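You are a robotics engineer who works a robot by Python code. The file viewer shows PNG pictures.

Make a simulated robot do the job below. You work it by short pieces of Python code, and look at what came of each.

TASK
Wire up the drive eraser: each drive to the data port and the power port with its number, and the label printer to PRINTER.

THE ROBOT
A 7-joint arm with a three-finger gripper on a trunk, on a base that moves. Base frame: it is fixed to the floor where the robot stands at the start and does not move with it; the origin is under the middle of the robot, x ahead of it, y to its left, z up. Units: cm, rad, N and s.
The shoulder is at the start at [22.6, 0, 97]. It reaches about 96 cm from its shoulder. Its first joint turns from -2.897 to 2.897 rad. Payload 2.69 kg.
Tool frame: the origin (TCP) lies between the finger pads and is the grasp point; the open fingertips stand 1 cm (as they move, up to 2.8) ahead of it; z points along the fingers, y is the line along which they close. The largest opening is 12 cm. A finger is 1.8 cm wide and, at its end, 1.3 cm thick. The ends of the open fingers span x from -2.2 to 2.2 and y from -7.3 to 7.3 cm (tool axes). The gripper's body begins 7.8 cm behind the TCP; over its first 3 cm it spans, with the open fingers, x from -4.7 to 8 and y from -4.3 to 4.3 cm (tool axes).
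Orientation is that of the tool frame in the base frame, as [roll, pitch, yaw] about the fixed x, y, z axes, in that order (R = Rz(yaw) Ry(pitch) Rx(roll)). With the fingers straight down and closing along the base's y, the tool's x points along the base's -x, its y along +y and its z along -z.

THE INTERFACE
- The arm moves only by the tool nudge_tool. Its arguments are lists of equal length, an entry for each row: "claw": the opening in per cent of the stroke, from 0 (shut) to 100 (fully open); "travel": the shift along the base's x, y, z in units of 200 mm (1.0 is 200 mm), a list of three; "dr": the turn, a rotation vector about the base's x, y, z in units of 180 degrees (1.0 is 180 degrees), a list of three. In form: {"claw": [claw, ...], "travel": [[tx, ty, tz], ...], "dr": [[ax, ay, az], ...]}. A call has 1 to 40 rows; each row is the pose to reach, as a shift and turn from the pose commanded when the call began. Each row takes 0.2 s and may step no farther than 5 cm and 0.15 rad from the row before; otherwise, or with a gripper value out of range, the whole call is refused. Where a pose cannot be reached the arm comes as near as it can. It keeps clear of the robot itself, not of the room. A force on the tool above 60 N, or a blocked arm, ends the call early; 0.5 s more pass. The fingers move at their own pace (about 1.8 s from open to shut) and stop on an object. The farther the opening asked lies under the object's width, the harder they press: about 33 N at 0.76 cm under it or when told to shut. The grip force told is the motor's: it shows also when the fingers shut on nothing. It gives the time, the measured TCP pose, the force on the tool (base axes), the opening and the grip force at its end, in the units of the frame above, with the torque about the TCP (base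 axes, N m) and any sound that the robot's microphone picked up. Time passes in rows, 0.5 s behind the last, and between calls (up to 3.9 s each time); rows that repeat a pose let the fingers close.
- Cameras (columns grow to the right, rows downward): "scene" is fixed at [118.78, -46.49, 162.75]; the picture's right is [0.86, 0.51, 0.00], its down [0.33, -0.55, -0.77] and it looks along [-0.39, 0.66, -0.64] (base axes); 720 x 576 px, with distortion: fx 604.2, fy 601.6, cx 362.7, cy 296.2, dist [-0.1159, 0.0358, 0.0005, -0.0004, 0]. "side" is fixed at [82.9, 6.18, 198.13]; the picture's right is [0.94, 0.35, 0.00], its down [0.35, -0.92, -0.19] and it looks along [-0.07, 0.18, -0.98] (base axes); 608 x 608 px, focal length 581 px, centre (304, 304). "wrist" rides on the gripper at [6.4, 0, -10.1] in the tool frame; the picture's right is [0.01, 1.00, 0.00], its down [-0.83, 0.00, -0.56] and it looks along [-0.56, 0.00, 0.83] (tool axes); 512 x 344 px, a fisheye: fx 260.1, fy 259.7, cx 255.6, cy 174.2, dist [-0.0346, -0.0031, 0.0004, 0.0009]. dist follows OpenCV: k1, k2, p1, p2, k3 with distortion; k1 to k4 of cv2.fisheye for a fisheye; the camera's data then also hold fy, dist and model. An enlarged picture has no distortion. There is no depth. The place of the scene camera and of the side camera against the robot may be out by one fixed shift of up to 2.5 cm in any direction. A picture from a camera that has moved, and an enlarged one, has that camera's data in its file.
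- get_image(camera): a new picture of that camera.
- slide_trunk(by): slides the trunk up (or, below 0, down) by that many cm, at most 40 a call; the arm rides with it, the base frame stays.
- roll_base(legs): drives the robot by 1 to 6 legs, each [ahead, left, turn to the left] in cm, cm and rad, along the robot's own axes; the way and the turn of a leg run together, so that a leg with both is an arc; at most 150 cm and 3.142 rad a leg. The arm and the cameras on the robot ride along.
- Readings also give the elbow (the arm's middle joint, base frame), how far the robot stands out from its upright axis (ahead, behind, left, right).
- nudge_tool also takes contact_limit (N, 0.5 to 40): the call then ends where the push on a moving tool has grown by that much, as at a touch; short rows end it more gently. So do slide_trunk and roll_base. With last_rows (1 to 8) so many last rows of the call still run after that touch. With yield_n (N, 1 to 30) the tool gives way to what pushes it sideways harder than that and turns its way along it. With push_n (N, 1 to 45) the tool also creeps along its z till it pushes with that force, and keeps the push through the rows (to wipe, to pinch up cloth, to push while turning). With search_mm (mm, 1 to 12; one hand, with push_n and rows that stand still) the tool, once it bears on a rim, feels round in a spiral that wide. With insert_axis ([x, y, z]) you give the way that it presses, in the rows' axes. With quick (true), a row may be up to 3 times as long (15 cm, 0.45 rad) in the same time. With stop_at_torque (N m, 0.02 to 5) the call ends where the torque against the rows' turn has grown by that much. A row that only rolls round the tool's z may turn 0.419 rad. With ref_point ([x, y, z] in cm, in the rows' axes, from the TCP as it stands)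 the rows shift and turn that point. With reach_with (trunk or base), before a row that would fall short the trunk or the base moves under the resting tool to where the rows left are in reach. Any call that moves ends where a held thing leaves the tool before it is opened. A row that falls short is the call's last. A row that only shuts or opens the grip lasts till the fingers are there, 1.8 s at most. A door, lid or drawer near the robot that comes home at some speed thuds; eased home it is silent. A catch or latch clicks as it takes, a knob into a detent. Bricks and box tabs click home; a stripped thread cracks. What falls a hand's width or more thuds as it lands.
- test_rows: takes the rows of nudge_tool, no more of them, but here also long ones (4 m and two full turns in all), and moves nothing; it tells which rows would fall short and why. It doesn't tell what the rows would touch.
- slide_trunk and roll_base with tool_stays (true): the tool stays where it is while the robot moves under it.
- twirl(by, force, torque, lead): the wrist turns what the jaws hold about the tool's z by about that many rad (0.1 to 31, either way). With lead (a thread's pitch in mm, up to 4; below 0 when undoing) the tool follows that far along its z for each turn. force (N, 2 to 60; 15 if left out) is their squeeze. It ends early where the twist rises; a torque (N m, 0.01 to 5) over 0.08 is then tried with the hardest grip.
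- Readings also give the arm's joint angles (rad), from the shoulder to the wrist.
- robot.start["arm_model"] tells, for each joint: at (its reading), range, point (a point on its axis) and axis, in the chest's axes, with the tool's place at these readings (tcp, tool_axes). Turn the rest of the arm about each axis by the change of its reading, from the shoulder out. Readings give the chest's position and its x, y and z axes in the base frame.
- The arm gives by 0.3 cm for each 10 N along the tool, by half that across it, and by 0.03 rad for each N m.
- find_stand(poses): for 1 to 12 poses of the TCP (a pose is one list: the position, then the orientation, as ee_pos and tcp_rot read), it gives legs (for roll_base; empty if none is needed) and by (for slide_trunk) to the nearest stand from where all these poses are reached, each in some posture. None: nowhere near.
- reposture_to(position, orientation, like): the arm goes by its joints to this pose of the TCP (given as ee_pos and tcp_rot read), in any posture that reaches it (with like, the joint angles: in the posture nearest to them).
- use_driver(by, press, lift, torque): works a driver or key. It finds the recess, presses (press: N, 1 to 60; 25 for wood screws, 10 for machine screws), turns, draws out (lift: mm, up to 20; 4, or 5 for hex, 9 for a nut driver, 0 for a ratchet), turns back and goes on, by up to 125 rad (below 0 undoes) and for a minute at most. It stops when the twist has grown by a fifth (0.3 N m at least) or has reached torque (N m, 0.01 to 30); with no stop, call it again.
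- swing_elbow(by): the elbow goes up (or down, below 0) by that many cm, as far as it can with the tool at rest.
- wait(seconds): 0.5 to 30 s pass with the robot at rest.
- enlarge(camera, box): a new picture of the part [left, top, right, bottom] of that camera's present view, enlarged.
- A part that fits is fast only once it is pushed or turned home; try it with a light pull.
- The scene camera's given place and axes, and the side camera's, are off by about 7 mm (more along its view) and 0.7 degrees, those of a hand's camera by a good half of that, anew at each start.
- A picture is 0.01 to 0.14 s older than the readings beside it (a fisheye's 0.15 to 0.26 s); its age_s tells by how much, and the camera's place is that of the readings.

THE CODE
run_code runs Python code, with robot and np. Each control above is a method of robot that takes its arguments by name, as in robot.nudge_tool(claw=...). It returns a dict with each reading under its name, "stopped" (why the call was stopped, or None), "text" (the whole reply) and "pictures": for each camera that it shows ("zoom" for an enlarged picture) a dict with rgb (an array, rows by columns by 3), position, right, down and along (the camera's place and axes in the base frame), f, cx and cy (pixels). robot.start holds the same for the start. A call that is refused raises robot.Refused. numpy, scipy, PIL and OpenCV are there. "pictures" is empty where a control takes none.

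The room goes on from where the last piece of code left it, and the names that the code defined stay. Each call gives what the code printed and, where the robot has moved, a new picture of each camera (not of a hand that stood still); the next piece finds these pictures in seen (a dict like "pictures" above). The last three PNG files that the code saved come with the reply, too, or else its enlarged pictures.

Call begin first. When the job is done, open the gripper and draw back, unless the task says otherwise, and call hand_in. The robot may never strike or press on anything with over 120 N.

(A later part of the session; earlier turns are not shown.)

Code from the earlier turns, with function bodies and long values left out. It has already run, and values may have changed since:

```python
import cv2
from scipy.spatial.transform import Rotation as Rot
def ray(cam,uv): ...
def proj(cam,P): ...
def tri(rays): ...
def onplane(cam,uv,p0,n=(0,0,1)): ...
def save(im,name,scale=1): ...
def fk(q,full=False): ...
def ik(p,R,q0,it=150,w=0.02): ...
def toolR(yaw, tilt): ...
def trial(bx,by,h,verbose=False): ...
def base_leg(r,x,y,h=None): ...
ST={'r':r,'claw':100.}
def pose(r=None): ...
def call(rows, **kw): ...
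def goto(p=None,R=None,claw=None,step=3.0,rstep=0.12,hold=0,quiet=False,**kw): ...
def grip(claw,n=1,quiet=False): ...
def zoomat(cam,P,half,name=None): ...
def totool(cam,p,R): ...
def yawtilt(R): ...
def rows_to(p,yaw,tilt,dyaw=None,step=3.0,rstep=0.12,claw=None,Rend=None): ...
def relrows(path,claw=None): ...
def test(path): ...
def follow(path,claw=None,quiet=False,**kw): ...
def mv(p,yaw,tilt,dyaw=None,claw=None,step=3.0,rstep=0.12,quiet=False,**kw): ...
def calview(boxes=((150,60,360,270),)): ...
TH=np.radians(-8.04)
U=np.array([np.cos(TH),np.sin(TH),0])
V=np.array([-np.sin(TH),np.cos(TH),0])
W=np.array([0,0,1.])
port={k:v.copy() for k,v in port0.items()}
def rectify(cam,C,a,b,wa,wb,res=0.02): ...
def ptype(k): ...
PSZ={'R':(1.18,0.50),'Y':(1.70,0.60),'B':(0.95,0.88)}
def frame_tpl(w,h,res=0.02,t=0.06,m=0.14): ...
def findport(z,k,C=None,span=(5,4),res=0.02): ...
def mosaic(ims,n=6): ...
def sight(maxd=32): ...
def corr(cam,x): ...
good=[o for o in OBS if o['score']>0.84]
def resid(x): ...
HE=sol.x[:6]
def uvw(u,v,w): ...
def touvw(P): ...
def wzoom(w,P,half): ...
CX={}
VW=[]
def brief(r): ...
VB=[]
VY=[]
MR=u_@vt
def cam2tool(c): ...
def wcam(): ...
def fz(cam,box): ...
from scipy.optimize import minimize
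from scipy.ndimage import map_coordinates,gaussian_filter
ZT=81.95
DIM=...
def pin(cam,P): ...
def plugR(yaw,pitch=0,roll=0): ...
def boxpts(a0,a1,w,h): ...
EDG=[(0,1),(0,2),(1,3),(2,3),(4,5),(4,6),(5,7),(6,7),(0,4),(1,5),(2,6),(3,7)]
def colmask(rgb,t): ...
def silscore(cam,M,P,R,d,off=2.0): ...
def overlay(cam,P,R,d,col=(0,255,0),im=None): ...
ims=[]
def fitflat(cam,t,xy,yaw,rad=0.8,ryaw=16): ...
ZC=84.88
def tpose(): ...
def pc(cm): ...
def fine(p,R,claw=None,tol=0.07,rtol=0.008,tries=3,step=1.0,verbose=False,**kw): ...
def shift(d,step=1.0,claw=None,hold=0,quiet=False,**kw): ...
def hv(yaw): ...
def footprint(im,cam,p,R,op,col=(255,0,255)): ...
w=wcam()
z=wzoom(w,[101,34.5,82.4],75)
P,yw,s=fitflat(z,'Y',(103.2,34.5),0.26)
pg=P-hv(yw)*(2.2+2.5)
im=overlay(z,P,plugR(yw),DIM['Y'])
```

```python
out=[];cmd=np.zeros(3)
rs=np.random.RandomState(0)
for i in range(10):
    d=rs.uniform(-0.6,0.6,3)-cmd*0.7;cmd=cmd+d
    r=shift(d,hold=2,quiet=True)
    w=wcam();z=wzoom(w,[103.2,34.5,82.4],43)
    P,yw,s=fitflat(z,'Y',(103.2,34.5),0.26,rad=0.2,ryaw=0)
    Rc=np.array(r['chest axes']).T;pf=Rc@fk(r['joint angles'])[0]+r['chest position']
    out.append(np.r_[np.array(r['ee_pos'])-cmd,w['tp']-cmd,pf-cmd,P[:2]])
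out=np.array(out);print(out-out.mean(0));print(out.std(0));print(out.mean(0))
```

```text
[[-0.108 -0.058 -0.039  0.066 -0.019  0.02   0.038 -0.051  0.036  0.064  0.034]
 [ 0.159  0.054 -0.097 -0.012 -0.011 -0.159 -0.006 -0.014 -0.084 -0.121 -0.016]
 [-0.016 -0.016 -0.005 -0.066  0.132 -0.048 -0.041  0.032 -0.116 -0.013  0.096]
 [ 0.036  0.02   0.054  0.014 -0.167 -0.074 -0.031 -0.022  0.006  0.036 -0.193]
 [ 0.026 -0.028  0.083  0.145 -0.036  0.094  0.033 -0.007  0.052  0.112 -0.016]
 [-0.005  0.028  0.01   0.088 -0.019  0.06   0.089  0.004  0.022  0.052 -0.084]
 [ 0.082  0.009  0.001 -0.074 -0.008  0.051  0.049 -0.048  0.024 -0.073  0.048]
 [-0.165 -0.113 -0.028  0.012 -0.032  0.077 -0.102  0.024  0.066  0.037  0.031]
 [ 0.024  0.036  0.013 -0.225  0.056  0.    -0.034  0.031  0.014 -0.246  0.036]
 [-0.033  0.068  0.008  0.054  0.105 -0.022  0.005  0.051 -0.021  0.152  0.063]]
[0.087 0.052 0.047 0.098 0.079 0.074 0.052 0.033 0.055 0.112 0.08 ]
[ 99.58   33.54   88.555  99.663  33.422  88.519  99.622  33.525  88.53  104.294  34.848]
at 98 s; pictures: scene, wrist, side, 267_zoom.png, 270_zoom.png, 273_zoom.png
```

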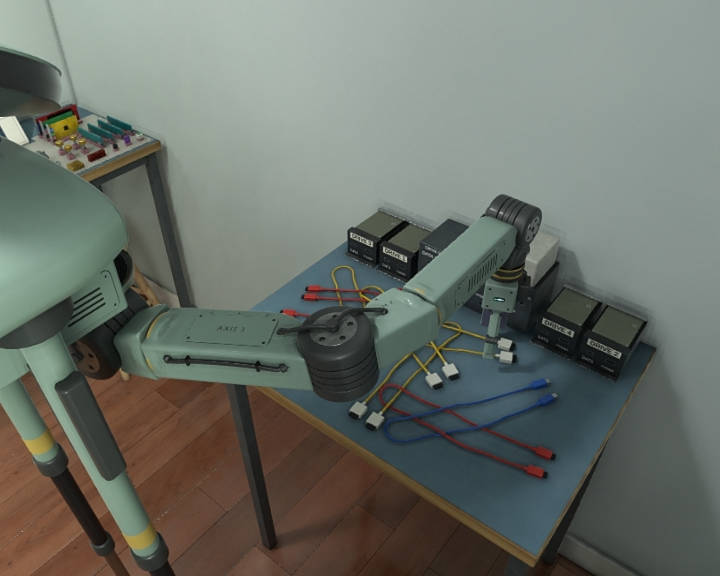

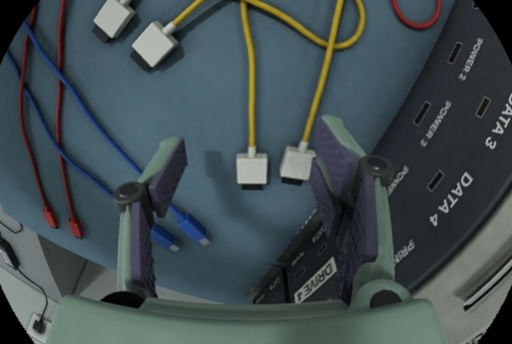

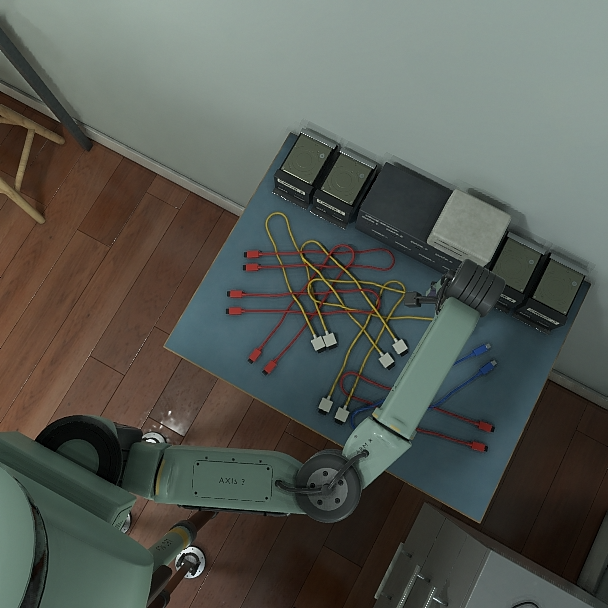

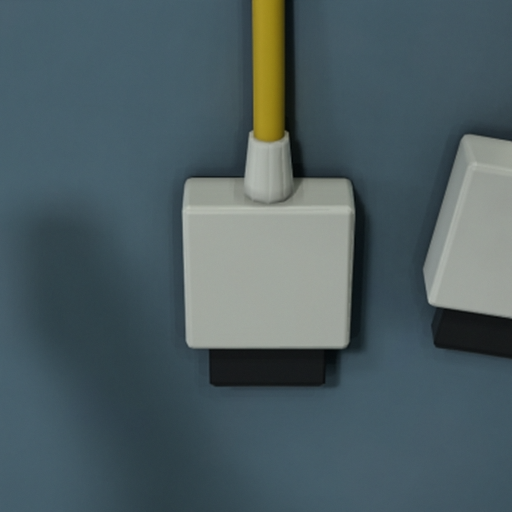

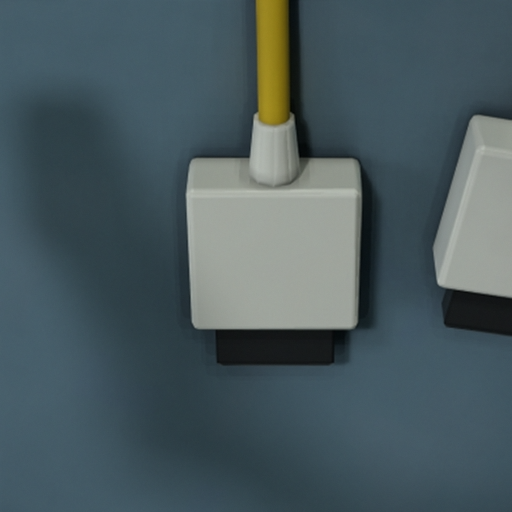

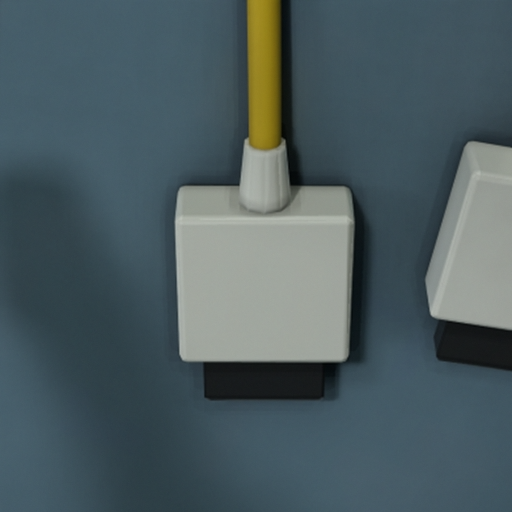

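```python
MP=np.array([6.44,0.02,-10.13]);ZC=84.82
def meas(r):return np.array(r['ee_pos'],float),Rot.from_euler('xyz',r['tcp_rot']).as_matrix()
def resync(r):
    ST['r']=r;ST['p'],ST['R']=meas(r);ST['var']=0.07**2;ST['camfused']=False;ST['last']=tuple(r['ee_pos'])
def pose(r=None):
    if r is not None:return meas(r)
    return ST['p'].copy(),ST['R'].copy()
def call(rows,**kw):
    r=robot.nudge_tool(claw=[float(x[2]) for x in rows],travel=[[float(a)/20 for a in x[0]] for x in rows],dr=[[float(a)/np.pi for a in x[1]] for x in rows],**kw)
    ST['r']=r;ST['claw']=rows[-1][2]
    pm,Rm=meas(r);d=np.array(rows[-1][0]);pp=ST['p']+d
    big=np.linalg.norm(d)+10*np.linalg.norm(rows[-1][1])
    if r['stopped'] or np.linalg.norm(pp-pm)>0.4 or 'push_n' in kw:resync(r);return r
    if big==0 and tuple(r['ee_pos'])==ST['last']:return r
    v=ST['var']+(0.025+min(0.08,0.01*big))**2;k=v/(v+0.07**2)
    ST['p']=pp+k*(pm-pp);ST['var']=(1-k)*v;ST['R']=Rm;ST['camfused']=False;ST['last']=tuple(r['ee_pos'])
    return r
def mount(c):
    c=dict(c);Rc=ST['R']@MR
    c['position']=ST['p']+ST['R']@MP;c['right'],c['down'],c['along']=Rc[:,0],Rc[:,1],Rc[:,2]
    c=corr(c,HE);c['tp'],c['tR']=ST['p'].copy(),ST['R'].copy();return c
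def wcam():
    c=robot.get_image(camera='wrist')['pictures']['wrist']
    if not ST['camfused']:
        p,R=cam2tool(c);v=ST['var'];k=v/(v+0.085**2)
        ST['p']=ST['p']+k*(p-ST['p']);ST['var']=(1-k)*v;ST['camfused']=True
        ST['R']=Rot.from_rotvec(0.5*Rot.from_matrix(R@ST['R'].T).as_rotvec()).as_matrix()@ST['R']
    ST['w']=mount(c);return ST['w']
def wzoom(w,P,half):
    u,v=proj(w,P)
    u=np.clip(u,half,512-half);v=np.clip(v,half,344-half)
    return mount(robot.enlarge(camera='wrist',box=[int(u-half),int(v-half),int(u+half),int(v+half)])['pictures']['zoom'])
def relmove(p,R=None,claw=None,step=1.0,hold=1,quiet=True,**kw):
    p0,R0=pose();dp=np.array(p)-p0;rv=np.zeros(3) if R is None else Rot.from_matrix(R@R0.T).as_rotvec()
    n_=int(max(1,np.ceil(np.linalg.norm(dp)/step),np.ceil(np.linalg.norm(rv)/0.08)));c=ST['claw'] if claw is None else claw
    r=call([(dp*(j+1)/n_,rv*(j+1)/n_,c) for j in range(n_)]+[(dp,rv,c)]*hold,**kw)
    if not quiet or r['stopped']:brief(r)
    return r
resync(ST['r'])
P=np.array([104.29,34.85,82.38]);yw=np.radians(15)
pg=P-hv(yw)*(2.2+2.5);pg[2]=ZC+0.1
relmove(pg+[0,0,2],toolR(yw,0),claw=pc(1.2),hold=6,quiet=False)
relmove(pg,step=0.4,contact_limit=5,quiet=False)
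grip(pc(0.8))
relmove(pg+3.0*hv(yw-np.pi/2),step=0.5,quiet=False)
grip(pc(1.3))
shift([0,0,4])
```

```text
t 99.3 p [99.71 33.55 86.8 ] yaw 14.6 tilt 0.2 F [-0.11, 0.07, -0.15] M [0.03, -0.02, 0.0] w 1.14 0.0 q [ 1.3   1.68 -1.52  1.23 -1.49  1.66 -2.  ] 
t 100.7 p [99.6  33.51 85.01] yaw 14.6 tilt 0.2 F [0.8, 0.5, -0.2] M [-0.02, -0.01, -0.01] w 1.14 0.0 q [ 1.3   1.65 -1.54  1.24 -1.51  1.63 -2.  ] 
t 101.6 p [99.64 33.47 85.03] yaw 14.6 tilt 0.2 F [0.17, -0.06, -0.17] M [0.0, -0.01, -0.03] w 0.88 0.1 q [ 1.3   1.65 -1.54  1.24 -1.51  1.63 -2.  ] 
t 103.2 p [100.55  30.95  84.94] yaw 14.7 tilt 0.2 F [-1.4, 3.0, 0.8] M [0.08, 0.06, -0.04] w 0.91 1.2 q [ 1.38  1.65 -1.53  1.31 -1.51  1.63 -2.  ] 
t 104.4 p [100.56  30.93  84.93] yaw 14.5 tilt 0.1 F [-0.35, 0.47, 0.52] M [0.02, 0.01, 0.01] w 1.31 0.1 q [ 1.38  1.65 -1.53  1.31 -1.51  1.63 -2.  ] 
t 105.6 p [100.62  30.78  88.84] yaw 15.1 tilt -0.1 F [-0.2, 0.1, -0.2] M [-0.01, 0.01, 0.01] w 1.31 0.1 q [ 1.37  1.7  -1.5   1.28 -1.47  1.68 -2.03]
at 106 s; pictures: scene, wrist, side
```

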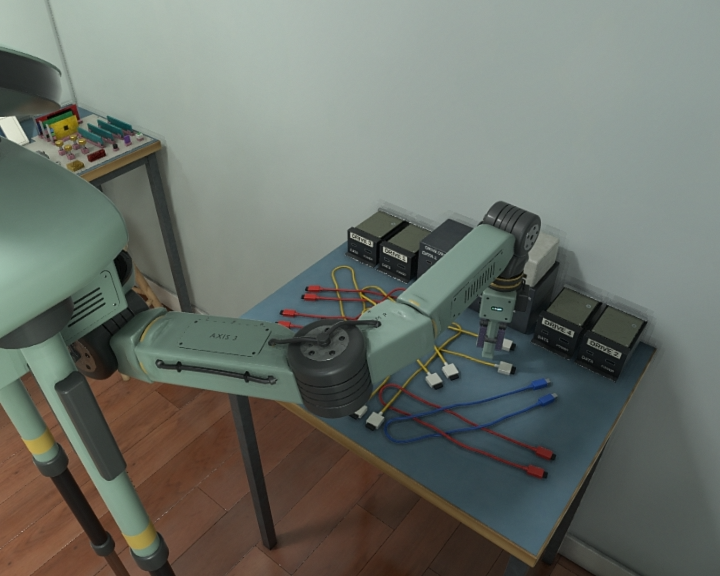

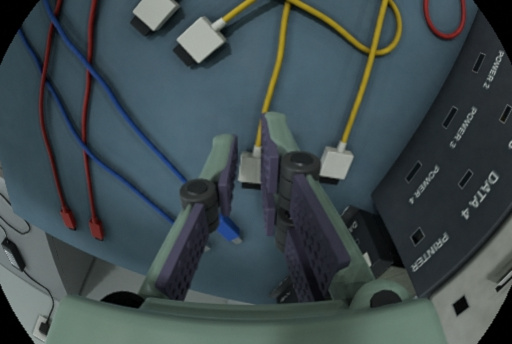

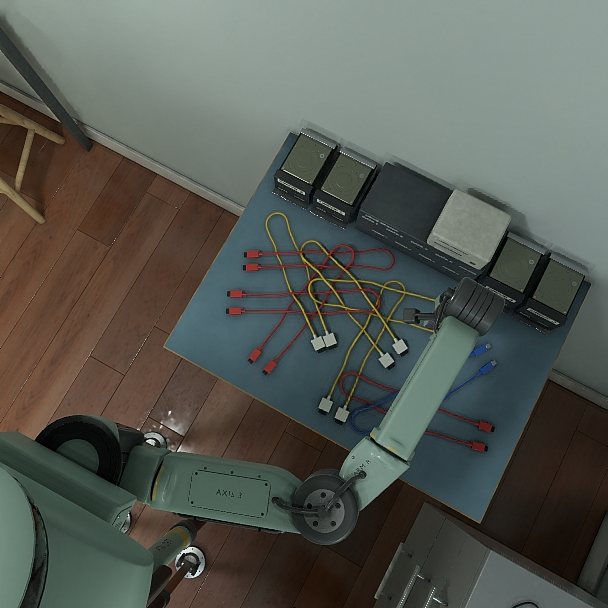

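```python
mv([100,28,95],15,0,claw=50)
r=robot.roll_base(legs=base_leg(ST['r'],65,-27,np.radians(50)),tool_stays=True);resync(r);print(r['text'])
YI=np.degrees(TH)+90
for k in ['d4P','d2P','P4','P2','d3D']:
    print(k,test(rows_to(port[k]-3*V+[0,0,2.4],np.radians(YI),np.radians(10)))['text'])
```

```text
t 106.7 p [100.11  27.89  95.15] yaw 15.1 tilt 0.3 F [-0.4, -0.2, 0.3] M [0.01, 0.01, 0.01] w 5.97 0.1 q [ 1.44  1.78 -1.42  1.34 -1.4   1.76 -2.02] 
t: 114.7
ee_pos: [100.16, 27.83, 95.02]
tcp_rot: [-3.138, 0.007, -2.888]
force: [0.5, -0.1, 0.5]
moment: [0.0, -0.02, 0.01]
gripper_width: 5.97
finger_force: 0.0
joint angles: [0.846, 1.887, -1.36, 1.972, -1.204, 1.639, -1.353]
elbow: [113.4, -5.61, 115.02]
trunk travel left (down, up): [-61.0, 0.4]
robot x, y, heading: [64.93, -27.26, 0.871]
stands out: [69.5, 30.6, 30.6, 30.6]
chest position: [73.06, -17.47, 103.3]
chest axes: [[0.6446, 0.7645, 0.0], [-0.7645, 0.6446, 0.0002], [0.0001, -0.0001, 1.0]]
d4P every row is in reach
d2P would fall short: row 10 (row 10: joint 7 at its end (1 is at the shoulder); short by 0.4 cm and 0.017 rad; another posture of the arm reaches the last pose; with reach_with the robot looks for a place from which the rows are in reach)
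P4 every row is in reach
P2 every row is in reach
d3D every row is in reach
at 115 s; pictures: scene, wrist, side
```

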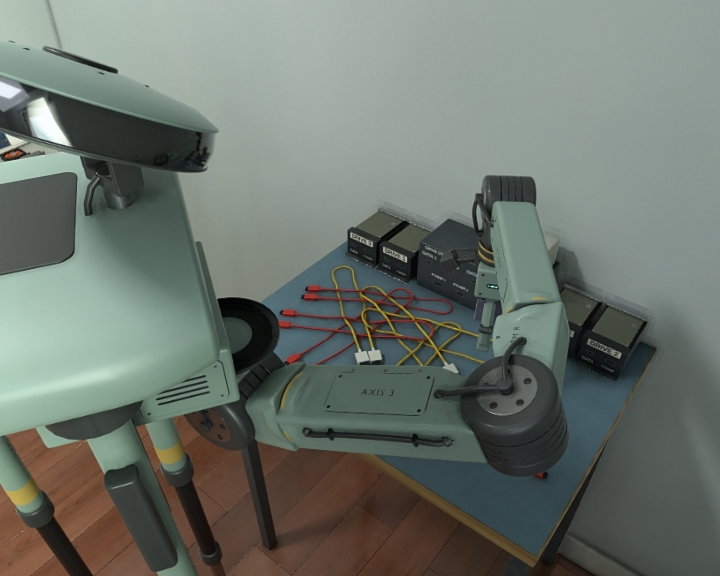

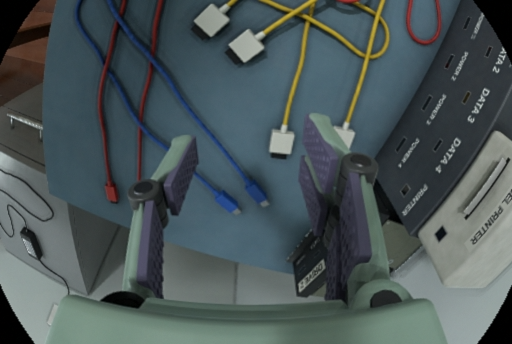

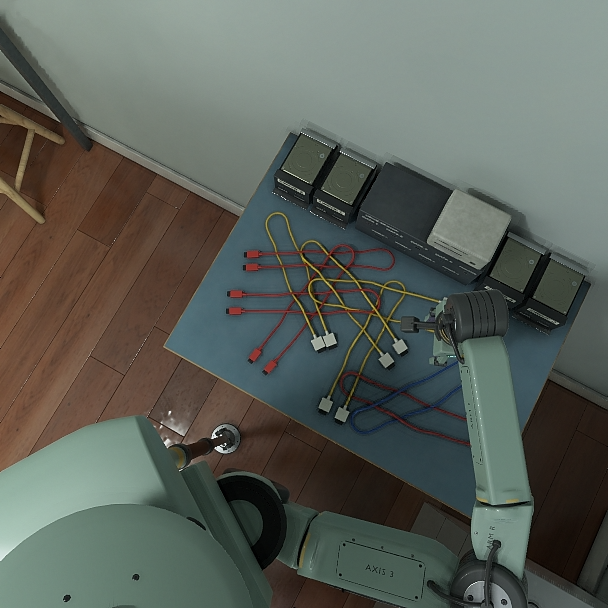

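```python
def grasp_pose(F,yaw,tilt,lead,clear=0.04):
    t=np.radians(tilt)
    p=np.array(F,float)-hv(yaw)*(lead+2.2*np.cos(t)+2.8*np.sin(t))
    p[2]=ZC-2.8+2.8*np.cos(t)+2.2*np.sin(t)+clear
    return p,toolR(yaw,t)
G={}
def look(t,xy,yaw,tilt=8,lead=0.15,dyaw=None,margin=1.0,h=3.0,move=True,rad=0.8):
    d=DIM[t];F=np.r_[xy[:2],0]+hv(np.radians(yaw))*d['L']/2
    p,R=grasp_pose(F,np.radians(yaw),tilt,lead)
    if move:
        mv(p+[0,0,h],yaw,tilt,dyaw=dyaw,claw=pc(6),quiet=True);grip(pc(6),3,True)
    w=wcam();z=wzoom(w,np.r_[xy[:2],82.4]-hv(np.radians(yaw))*0.8,62)
    F,yw,s=fitflat(z,t,xy,np.radians(yaw),rad=rad)
    p,R=grasp_pose(F,yw,tilt,lead)
    im=overlay(z,F,plugR(yw),d);footprint(im,z,p,R,d['w']+margin);save(im,'o.png')
    G.update(t=t,F=F,yaw=yw,p=p,R=R,op=d['w']+margin,tilt=tilt)
    print('plug',F,'yaw %.1f score %.2f'%(np.degrees(yw),s),'q',np.round(ST['r']['joint angles'],2))
print(onplane(mount(seen['wrist']),(281,143),82.6))
look('Y',onplane(mount(seen['wrist']),(281,143),82.6),8)
```

```text
[103.845  31.711  82.6  ]
plug [104.997  32.022  82.38 ] yaw 7.6 score 0.78 q [ 0.75  1.86 -1.54  1.96 -1.42  1.53 -1.2 ]
at 116 s; pictures: scene, wrist, side, o.png
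```

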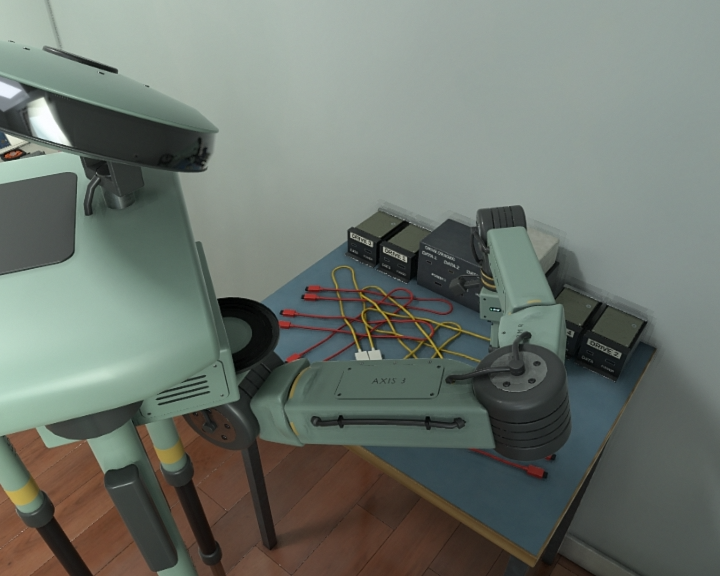

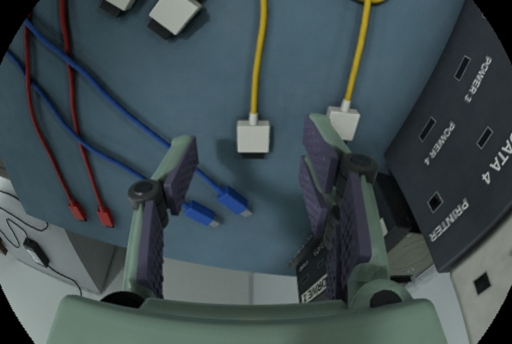

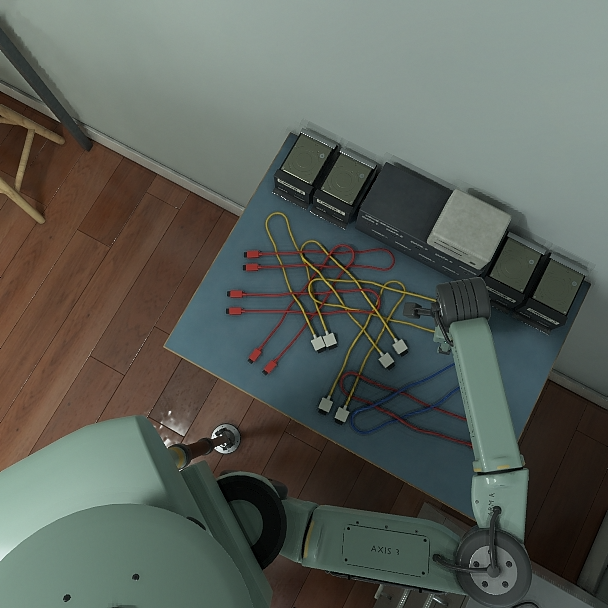

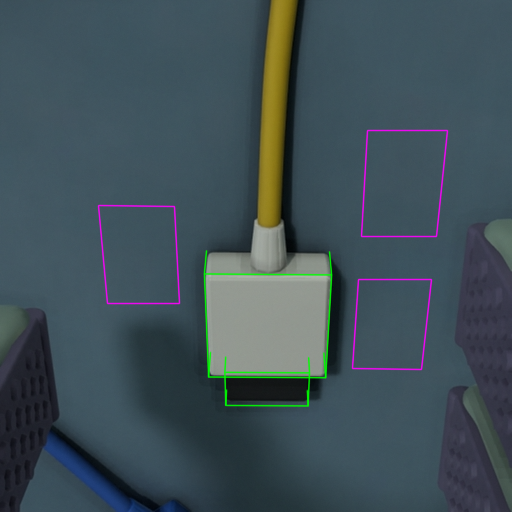

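```python
def descend():
    relmove(G['p']+[0,0,1.6],G['R'],claw=pc(G['op']),hold=4)
    r=relmove(G['p'],step=0.3,contact_limit=4,quiet=False)
    return r
def inhand_img(half=43):
    w=wcam();p,R=pose()
    z=wzoom(w,p+R@np.array([-1.3,0,2.6]),half)
    return z
descend()
z0=inhand_img()
F,yw,s=fitflat(z0,'Y',(G['F']-hv(G['yaw'])*1.1)[:2],G['yaw'],rad=0.2,ryaw=0);print(F,np.degrees(yw),s,G['p'],pose()[0])
grip(pc(2.4),3);grip(pc(1.7),3)
z1_=inhand_img()
save(np.hstack([overlay(z0,F,plugR(yw),DIM['Y']),overlay(z1_,F,plugR(yw),DIM['Y'])]),'o.png')
```

```text
t 119.3 p [102.22  31.61  85.24] yaw 7.5 tilt 7.6 F [-0.2, 0.7, 0.5] M [0.02, -0.01, 0.0] w 3.17 0.0 q [ 0.74  1.83 -1.6   1.96 -1.47  1.5  -1.18] 
[104.775  31.936  82.38 ] 7.639385439318398 0.6189661737298607 [102.303  31.661  85.139] [102.254  31.645  85.183]
t 120.3 p [102.22  31.61  85.25] yaw 7.5 tilt 7.6 F [-0.06, 0.0, -0.04] M [-0.01, 0.0, 0.0] w 2.37 0.0 q [ 0.74  1.83 -1.6   1.96 -1.47  1.5  -1.18] 
t 121.5 p [102.22  31.61  85.24] yaw 7.5 tilt 7.6 F [-0.1, 0.25, 0.09] M [0.01, 0.01, 0.01] w 2.2 18.9 q [ 0.74  1.83 -1.6   1.96 -1.47  1.5  -1.18]
at 122 s; pictures: scene, wrist, side, o.png
```

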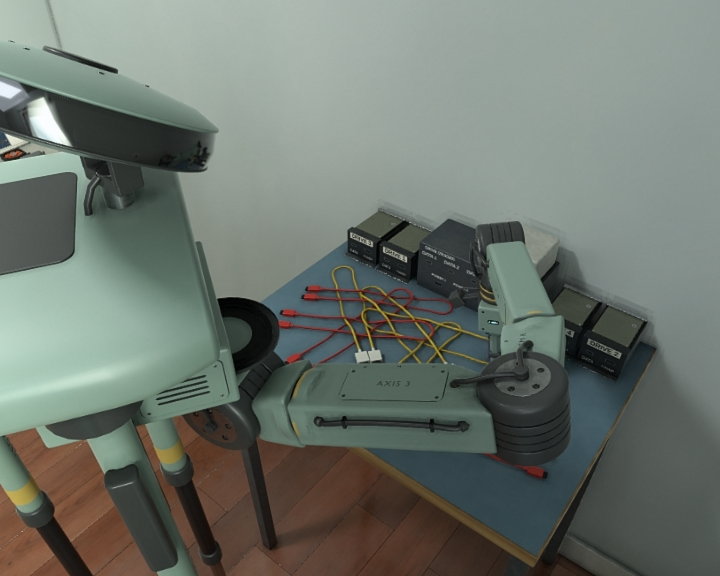

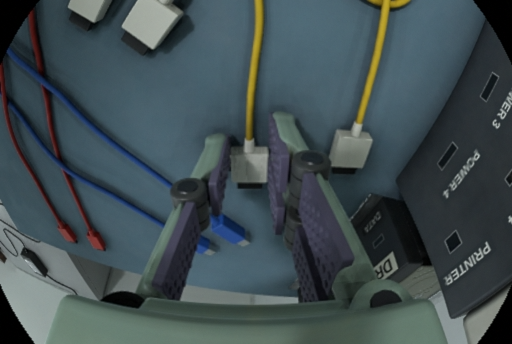

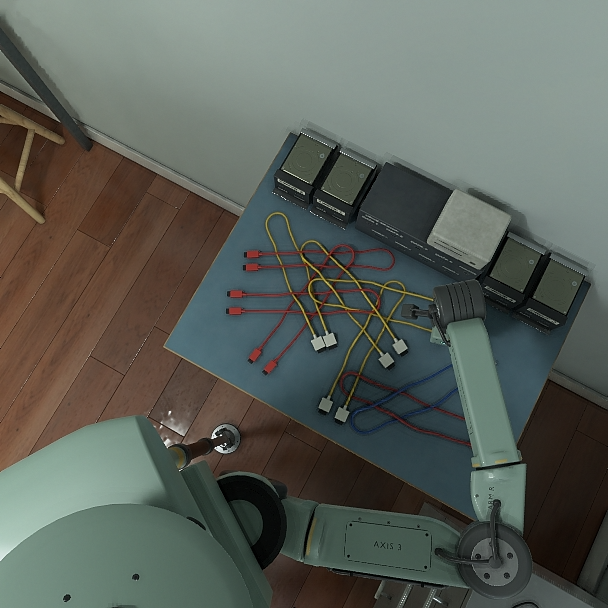

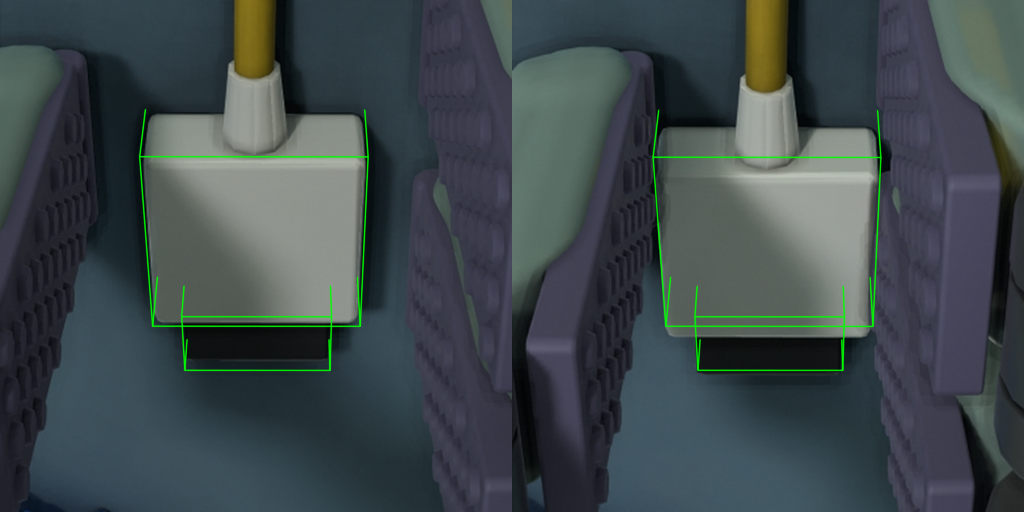

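```python
p,R=pose()
Fh=F+hv(yw)*0.12
H={'t':'Y','P':R.T@(Fh-p),'R':R.T@plugR(yw)};print(H)
def tool_for(F,yaw,pitch=0,roll=0):
    R=plugR(yaw,pitch,roll)@H['R'].T
    return np.array(F)-R@H['P'],R
def plug_now():
    p,R=pose();return p+R@H['P'],R@H['R']
def carry(F,yaw,dyaw=None,step=1.0,rstep=0.08,pitch=0,**kw):
    p,R=tool_for(F,np.radians(yaw),np.radians(pitch));y,t=yawtilt(R)
    return follow(rows_to(p,y,t,None if dyaw is None else np.radians(dyaw),step,rstep,Rend=R),**kw)
shift([0,0,3],step=0.5)
za=inhand_img()
carry(port['d4P']-V*3.0,YI)
zb_=inhand_img(55)
save(np.hstack([overlay(za,*(lambda p,R:(p+R@H['P'],R@H['R']))(za['tp'],za['tR']),DIM['Y']),overlay(zb_,*plug_now(),DIM['Y'])]),'o.png')
```

```text
{'t': 'Y', 'P': array([-2.282, -0.025,  3.162]), 'R': array([[-0.991,  0.002, -0.133],
       [ 0.002,  1.   , -0.002],
       [ 0.133, -0.002, -0.991]])}
t 123.1 p [102.29  31.68  88.15] yaw 7.5 tilt 7.6 F [-0.9, -0.3, 0.2] M [-0.02, 0.01, 0.01] w 2.2 17.9 q [ 0.74  1.86 -1.55  1.95 -1.42  1.53 -1.2 ] 
t 127.1 p [110.8   36.11  87.76] yaw 81.6 tilt 7.7 F [-1.4, 0.0, -0.1] M [0.01, 0.03, -0.02] w 2.2 18.7 q [ 0.78  1.72 -1.51  1.68 -1.46  1.49 -2.79]
at 127 s; pictures: scene, wrist, side, o.png
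```

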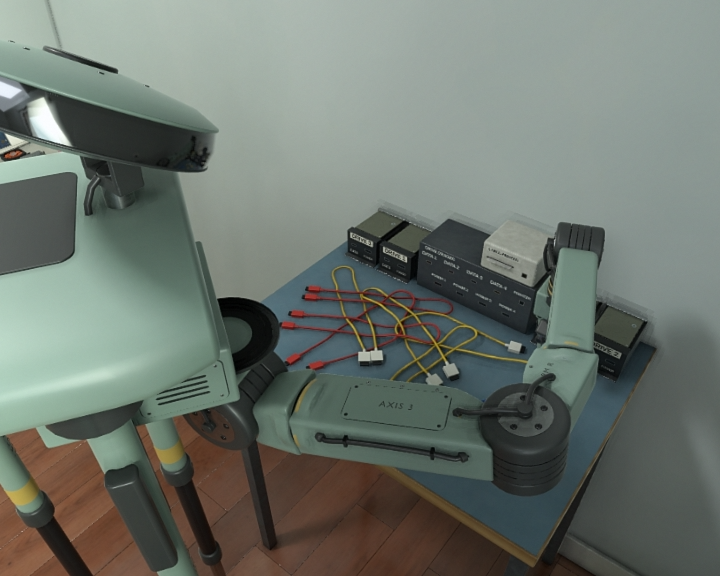

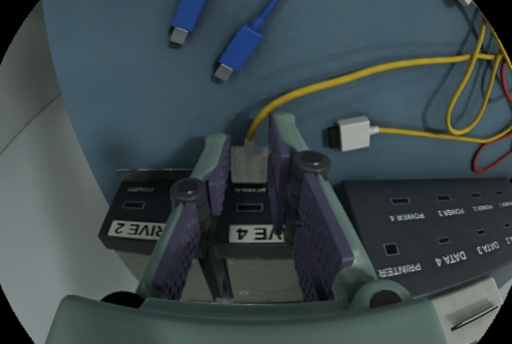

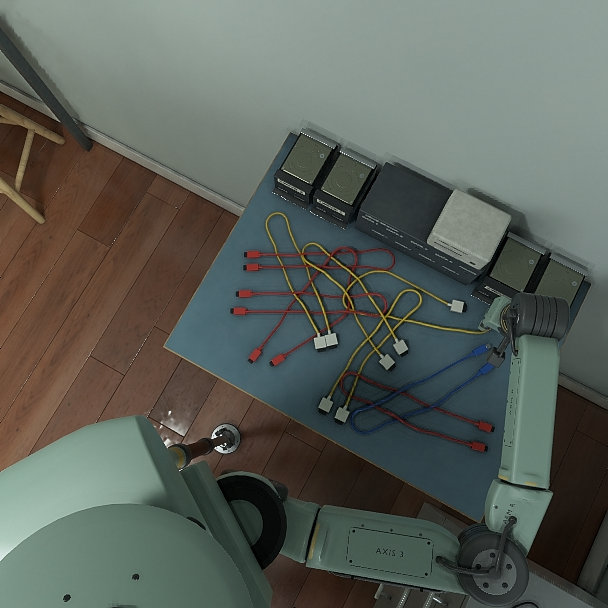

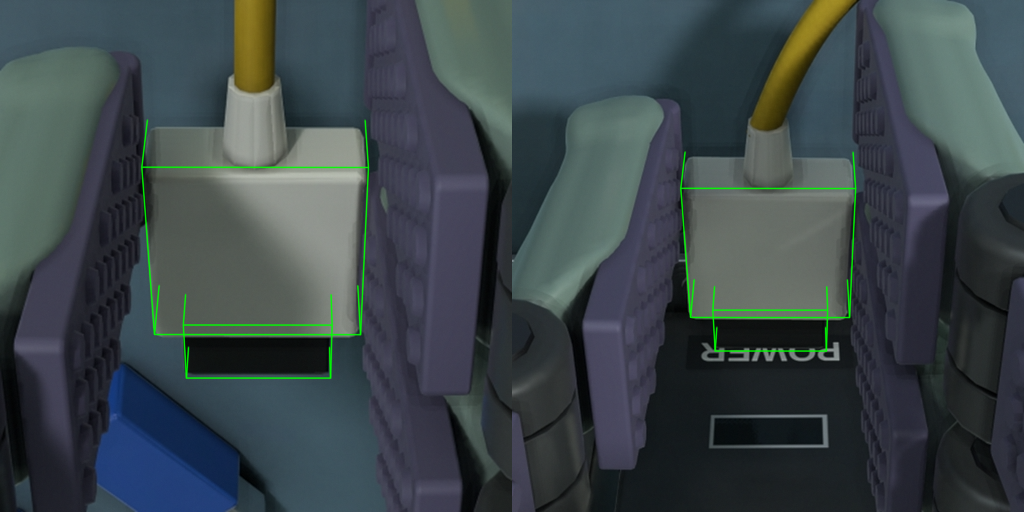

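```python
def seeport(k,half=43,show=False):
    w=wcam();z=wzoom(w,port[k]-V*0.6,half)
    P,mx,im,s=findport(z,k,span=(3.2,2.2))
    print('port',k,'seen at',touvw(P),'diff',touvw(P)-touvw(port[k]),'score %.2f'%mx,s)
    return P,mx,z
def portbox(im,z,P,k,col=(255,255,0)):
    w_,h_=PSZ[ptype(k)]
    q=np.array([P+a*U*w_/2+b*W*h_/2 for a,b in((-1,-1),(1,-1),(1,1),(-1,1))])
    cv2.polylines(im,[np.round((pin(z,q)-.5)*16).astype(np.int32)],True,col,1,cv2.LINE_AA,4);return im
k='d4P'
Pt,mx,z=seeport(k)
p,R=tool_for(Pt-V*1.6,np.radians(YI));relmove(p,R)
Pt,mx,z=seeport(k);ims=[overlay(z,*plug_now(),DIM['Y'])]
p,R=tool_for(Pt-V*1.3,np.radians(YI));relmove(p,R)
r=shift(V*0.9,step=0.1,contact_limit=3)
r=grip(ST['claw'],3)
z=inhand_img();print(touvw(plug_now()[0])-touvw(Pt))
ims.append(z['rgb']);save(np.hstack(ims),'o.png')
```

```text
port d4P seen at [104.869  56.727  84.876] diff [-0.014  0.     0.007] score 0.93 (1.04, 1)
port d4P seen at [104.76   56.727  84.948] diff [-0.123 -0.     0.079] score 0.88 (1.04, 1)
t 131.2 p [111.13  38.28  87.74] yaw 82.0 tilt 7.5 F [0.3, -0.5, -0.7] M [-0.01, 0.02, -0.04] w 2.2 18.7 q [ 0.72  1.72 -1.52  1.6  -1.46  1.5  -2.82] STOP: stopped in row 9: the force on the tool changed by as much as was asked; the commanded pose now lies on the row's line, as far along as the tool got
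t 131.9 p [111.13  38.28  87.74] yaw 82.0 tilt 7.5 F [0.07, 0.06, -0.28] M [0.04, -0.01, -0.07] w 2.2 18.8 q [ 0.72  1.72 -1.52  1.6  -1.46  1.49 -2.82] 
[ 0.036 -0.664 -0.012]
at 132 s; pictures: scene, wrist, side, o.png
```

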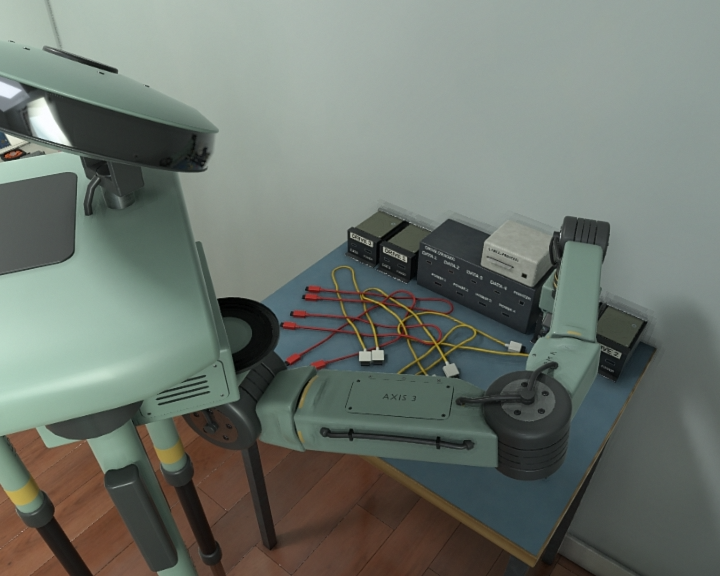

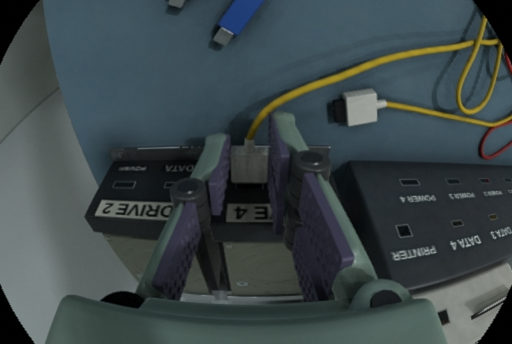

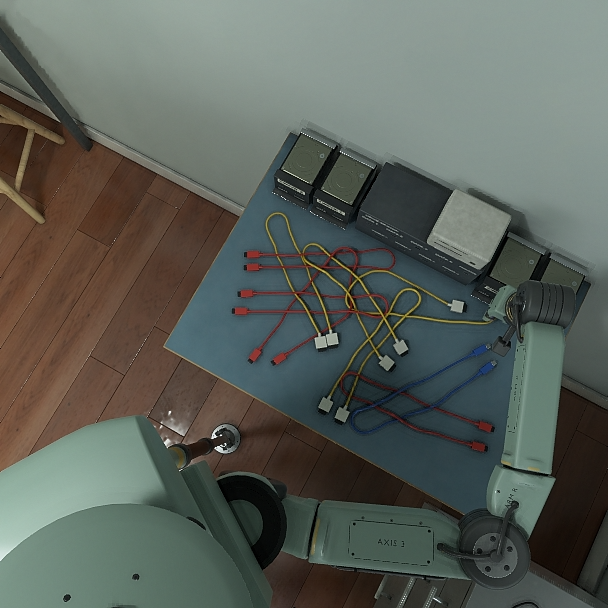

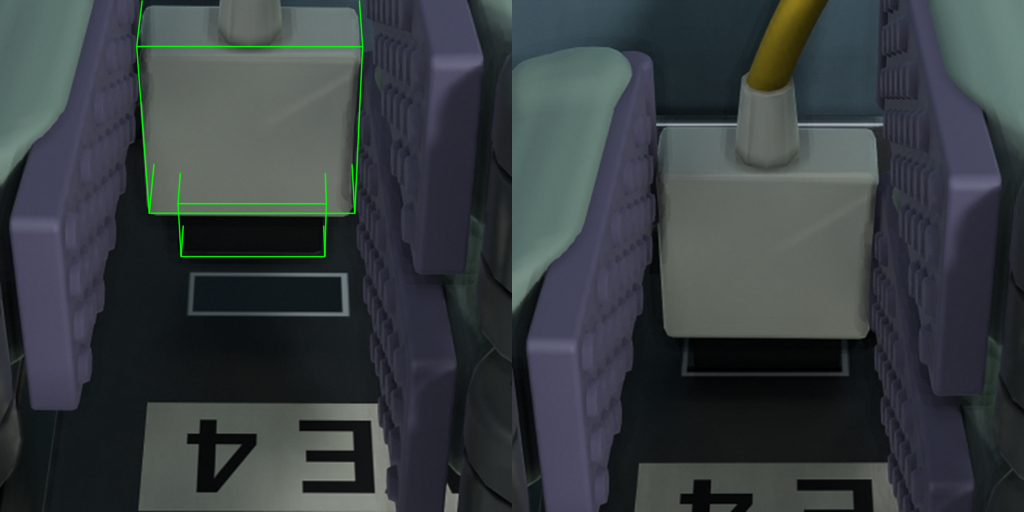

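```python
def fuvw(r):return touvw(r.get('mean force',r['force']))
def steplog(n,d=0.1,fmax=15,dirv=None):
    dirv=V if dirv is None else dirv
    for i in range(n):
        r=shift(dirv*d,hold=2,quiet=True);f=fuvw(r)
        p,R=meas(r)
        ex=[l for l in r['text'].split('\n') if l.split(':')[0] not in set(robot.start.keys())|{'mean force',"joints allow a turn about the tool's z of"}]
        print(i,'gap',touvw(p+R@H['P'])-touvw(Pt),'F',f,'M',touvw(r['moment']),r['gripper_width'],r['finger_force'],ex)
        if abs(f@touvw(dirv))>fmax:break
steplog(9,fmax=12)
z=inhand_img();save(z['rgb'],'o.png')
```

```text
0 gap [-0.057 -0.597 -0.038] F [-1.359 -1.747 -0.09 ] M [-0.034  0.026  0.   ] 2.2 19.1 []
1 gap [-0.058 -0.59  -0.031] F [-0.922 -4.271  0.75 ] M [-0.092  0.007  0.01 ] 2.2 18.5 []
2 gap [-0.073 -0.567 -0.026] F [-0.054 -5.34   0.5  ] M [-0.137 -0.029 -0.02 ] 2.2 18.6 []
3 gap [ 0.067 -0.566  0.076] F [-1.41  -8.248  0.2  ] M [-0.229  0.048 -0.01 ] 2.2 18.2 []
4 gap [-0.02  -0.518  0.006] F [-1.615 -8.944  1.98 ] M [-0.148  0.05   0.03 ] 2.2 18.5 []
5 gap [-0.014 -0.471  0.011] F [ -2.594 -10.163   2.19 ] M [-0.199  0.123  0.07 ] 2.2 18.8 []
6 gap [-0.014 -0.471  0.011] F [ -2.524 -11.375   2.82 ] M [-0.228  0.109  0.03 ] 2.2 17.9 []
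7 gap [ 0.127 -0.235 -0.044] F [-1.293 -9.868  2.23 ] M [-0.221  0.06  -0.03 ] 2.2 18.4 []
8 gap [ 0.116 -0.196  0.096] F [-2.432 -9.594  2.21 ] M [-0.199  0.053  0.04 ] 2.2 18.4 ['heard: snap']
at 138 s; pictures: scene, wrist, side, o.png
```

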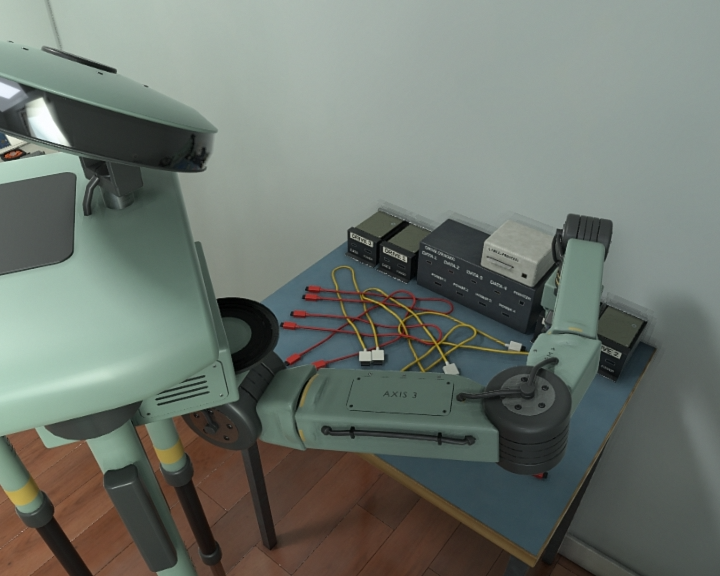

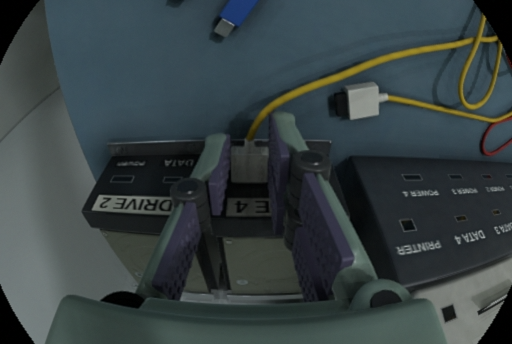

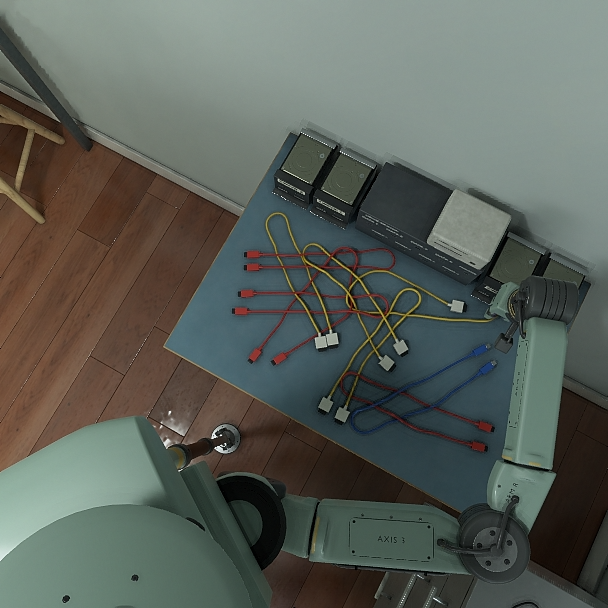

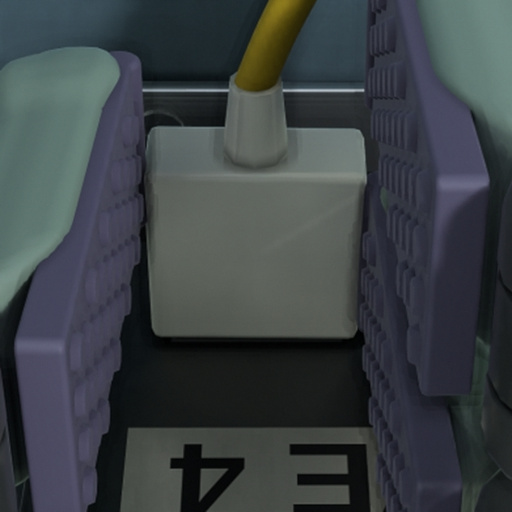

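```python
steplog(4,fmax=14)
print('pull')
for i in range(10):
    r=shift(-V*0.1,hold=2,quiet=True);f=fuvw(r);p,R=meas(r)
    print(i,'gap',touvw(p+R@H['P'])-touvw(Pt),'F',f,[l for l in r['text'].split('\n') if 'heard' in l])
    if f[1]>2.0:break
z=inhand_img();save(z['rgb'],'o.png')
```

```text
0 gap [ 0.105 -0.147  0.096] F [-0.585 -9.515  2.06 ] M [-0.187  0.034 -0.03 ] 2.2 18.1 []
1 gap [ 0.004 -0.01   0.026] F [-0.319 -9.185  2.39 ] M [-0.171 -0.004 -0.03 ] 2.2 18.5 []
2 gap [-0.005 -0.009  0.03 ] F [ -0.098 -11.891   0.27 ] M [-0.298  0.039  0.   ] 2.2 18.2 []
3 gap [-0.001 -0.003  0.035] F [ -1.02  -14.445   2.33 ] M [-0.298  0.039  0.04 ] 2.2 18.5 []
pull
0 gap [-0.001 -0.003  0.035] F [ -1.289 -14.826   2.13 ] []
1 gap [0.004 0.004 0.031] F [ -0.59  -11.051   1.94 ] []
2 gap [-0.008 -0.002  0.026] F [ 0.666 -9.217  1.79 ] []
3 gap [ 0.005 -0.009  0.029] F [ 0.006 -6.695  2.12 ] []
4 gap [-0.006 -0.014  0.014] F [ 0.539 -2.812  1.95 ] []
5 gap [ 0.004 -0.007  0.019] F [ 0.293 -2.716  1.58 ] []
6 gap [-0.001 -0.003  0.023] F [-0.534 -0.51   2.22 ] []
7 gap [-0.001 -0.003  0.023] F [0.657 3.355 2.11 ] []
at 147 s; pictures: scene, wrist, side, o.png
```

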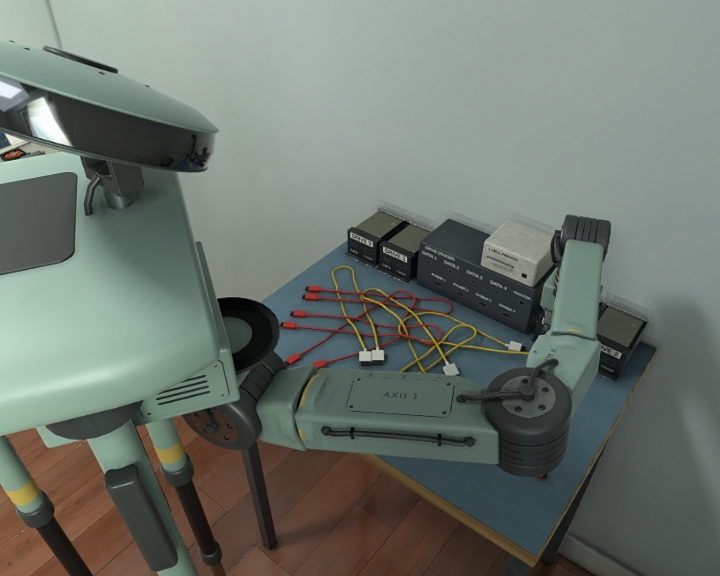

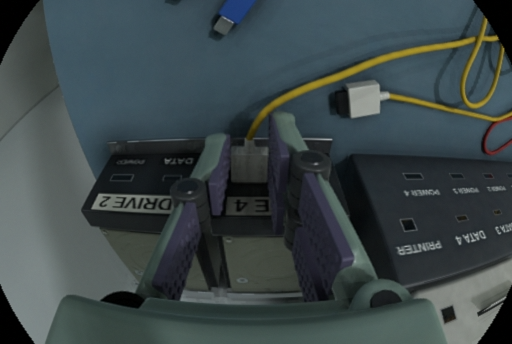

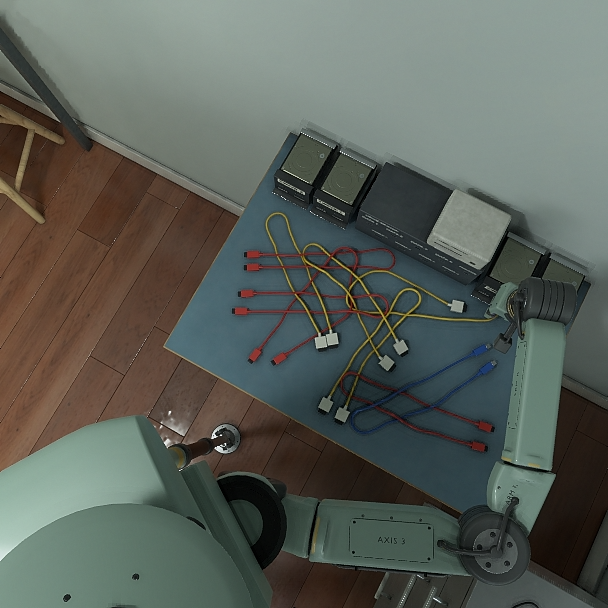

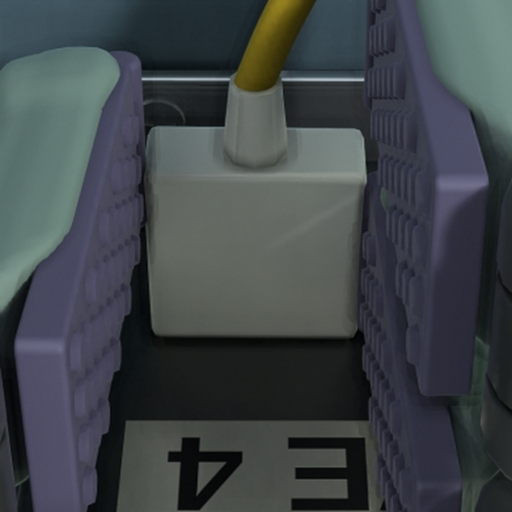

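```python
def release(extra=0.8,up=4.0):
    grip(pc(DIM[H['t']]['w']+extra),3,True)
    shift(-V*0.3+W*0.2,quiet=True)
    return shift(W*up-V*0.6,step=0.6)
shift(V*0.08,quiet=True)
release()
mv([108,34,96],80,10,claw=80)
def sight2(ks):
    grip(ST['claw'],2,True);w=wcam();out=[]
    for k in ks:
        z=wzoom(w,port[k],43);P,mx,im,s=findport(z,k)
        cam={a:b for a,b in z.items() if a!='rgb'}
        OB2.append(dict(k=k,cam=cam,uv=proj(cam,P),score=mx));out.append(cv2.resize(im,None,fx=0.8,fy=0.8))
    return out
OB2=[];ims=[]
for p,yaw,tilt in [([106,33,97],105,35),([99,33,93],82,20),([99,34,103],82,15),([93,34,99],50,30)]:
    path=rows_to(p,np.radians(yaw),np.radians(tilt));t=test(path)
    if 'every row' not in t['text']:print(p,t['text']);continue
    follow(path);ims+=sight2(['LP','PR','P4'])
save(mosaic(ims,6),'m.png')
for k in ['LP','PR','P4']:
    rays=[ray(o['cam'],o['uv']) for o in OB2 if o['k']==k and o['score']>0.84]+[ray(corr(o['cam'],HE),o['uv']) for o in good if o['k']==k]
    P,e=tri(rays);print(k,touvw(P),touvw(port[k]),np.round(e,2));G['new'+k]=P
```

```text
t 150.3 p [111.13  37.85  91.91] yaw 81.9 tilt 7.7 F [-0.6, 0.2, -0.4] M [-0.02, -0.01, 0.02] w 3.03 0.0 q [ 0.72  1.77 -1.46  1.58 -1.41  1.55 -2.82] 
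t 151.4 p [107.93  33.84  95.94] yaw 80.0 tilt 9.9 F [-1.0, 0.4, 0.2] M [-0.03, 0.0, 0.0] w 9.66 2.0 q [ 0.84  1.82 -1.36  1.77 -1.35  1.56 -2.69] 
[106, 33, 97] would fall short: row 6 (row 6: joint 7 at its end (1 is at the shoulder); short by 0.4 cm and 0.105 rad; another posture of the arm reaches the last pose; with reach_with the robot looks for a place from which the rows are in reach)
t 152.7 p [99.02 33.04 93.02] yaw 81.7 tilt 19.9 F [0.8, 0.6, 0.1] M [-0.02, 0.03, 0.02] w 9.56 0.0 q [ 0.88  1.78 -1.35  2.13 -1.5   1.38 -2.41] 
t 154.5 p [ 98.93  34.05 102.98] yaw 82.1 tilt 15.1 F [0.5, -0.8, -0.3] M [0.01, -0.04, 0.0] w 9.56 0.2 q [ 0.79  1.92 -1.21  1.89 -1.28  1.57 -2.51] 
t 156.6 p [93.04 33.73 99.08] yaw 50.1 tilt 29.9 F [0.6, 1.3, -0.3] M [-0.02, -0.01, 0.03] w 9.56 0.0 q [ 0.68  1.92 -1.25  2.21 -1.62  1.61 -1.57] 
LP [94.637 56.683 95.309] [94.391 56.188 95.485] [0.02 0.03 0.08 0.07 0.04]
PR [95.248 56.694 89.099] [95.21 56.72 89.14] [0.04 0.04 0.09 0.07 0.05]
P4 [92.665 56.674 84.713] [92.62 56.7  84.78] [0.04 0.02 0.09 0.07]
at 157 s; pictures: scene, wrist, side, m.png
```

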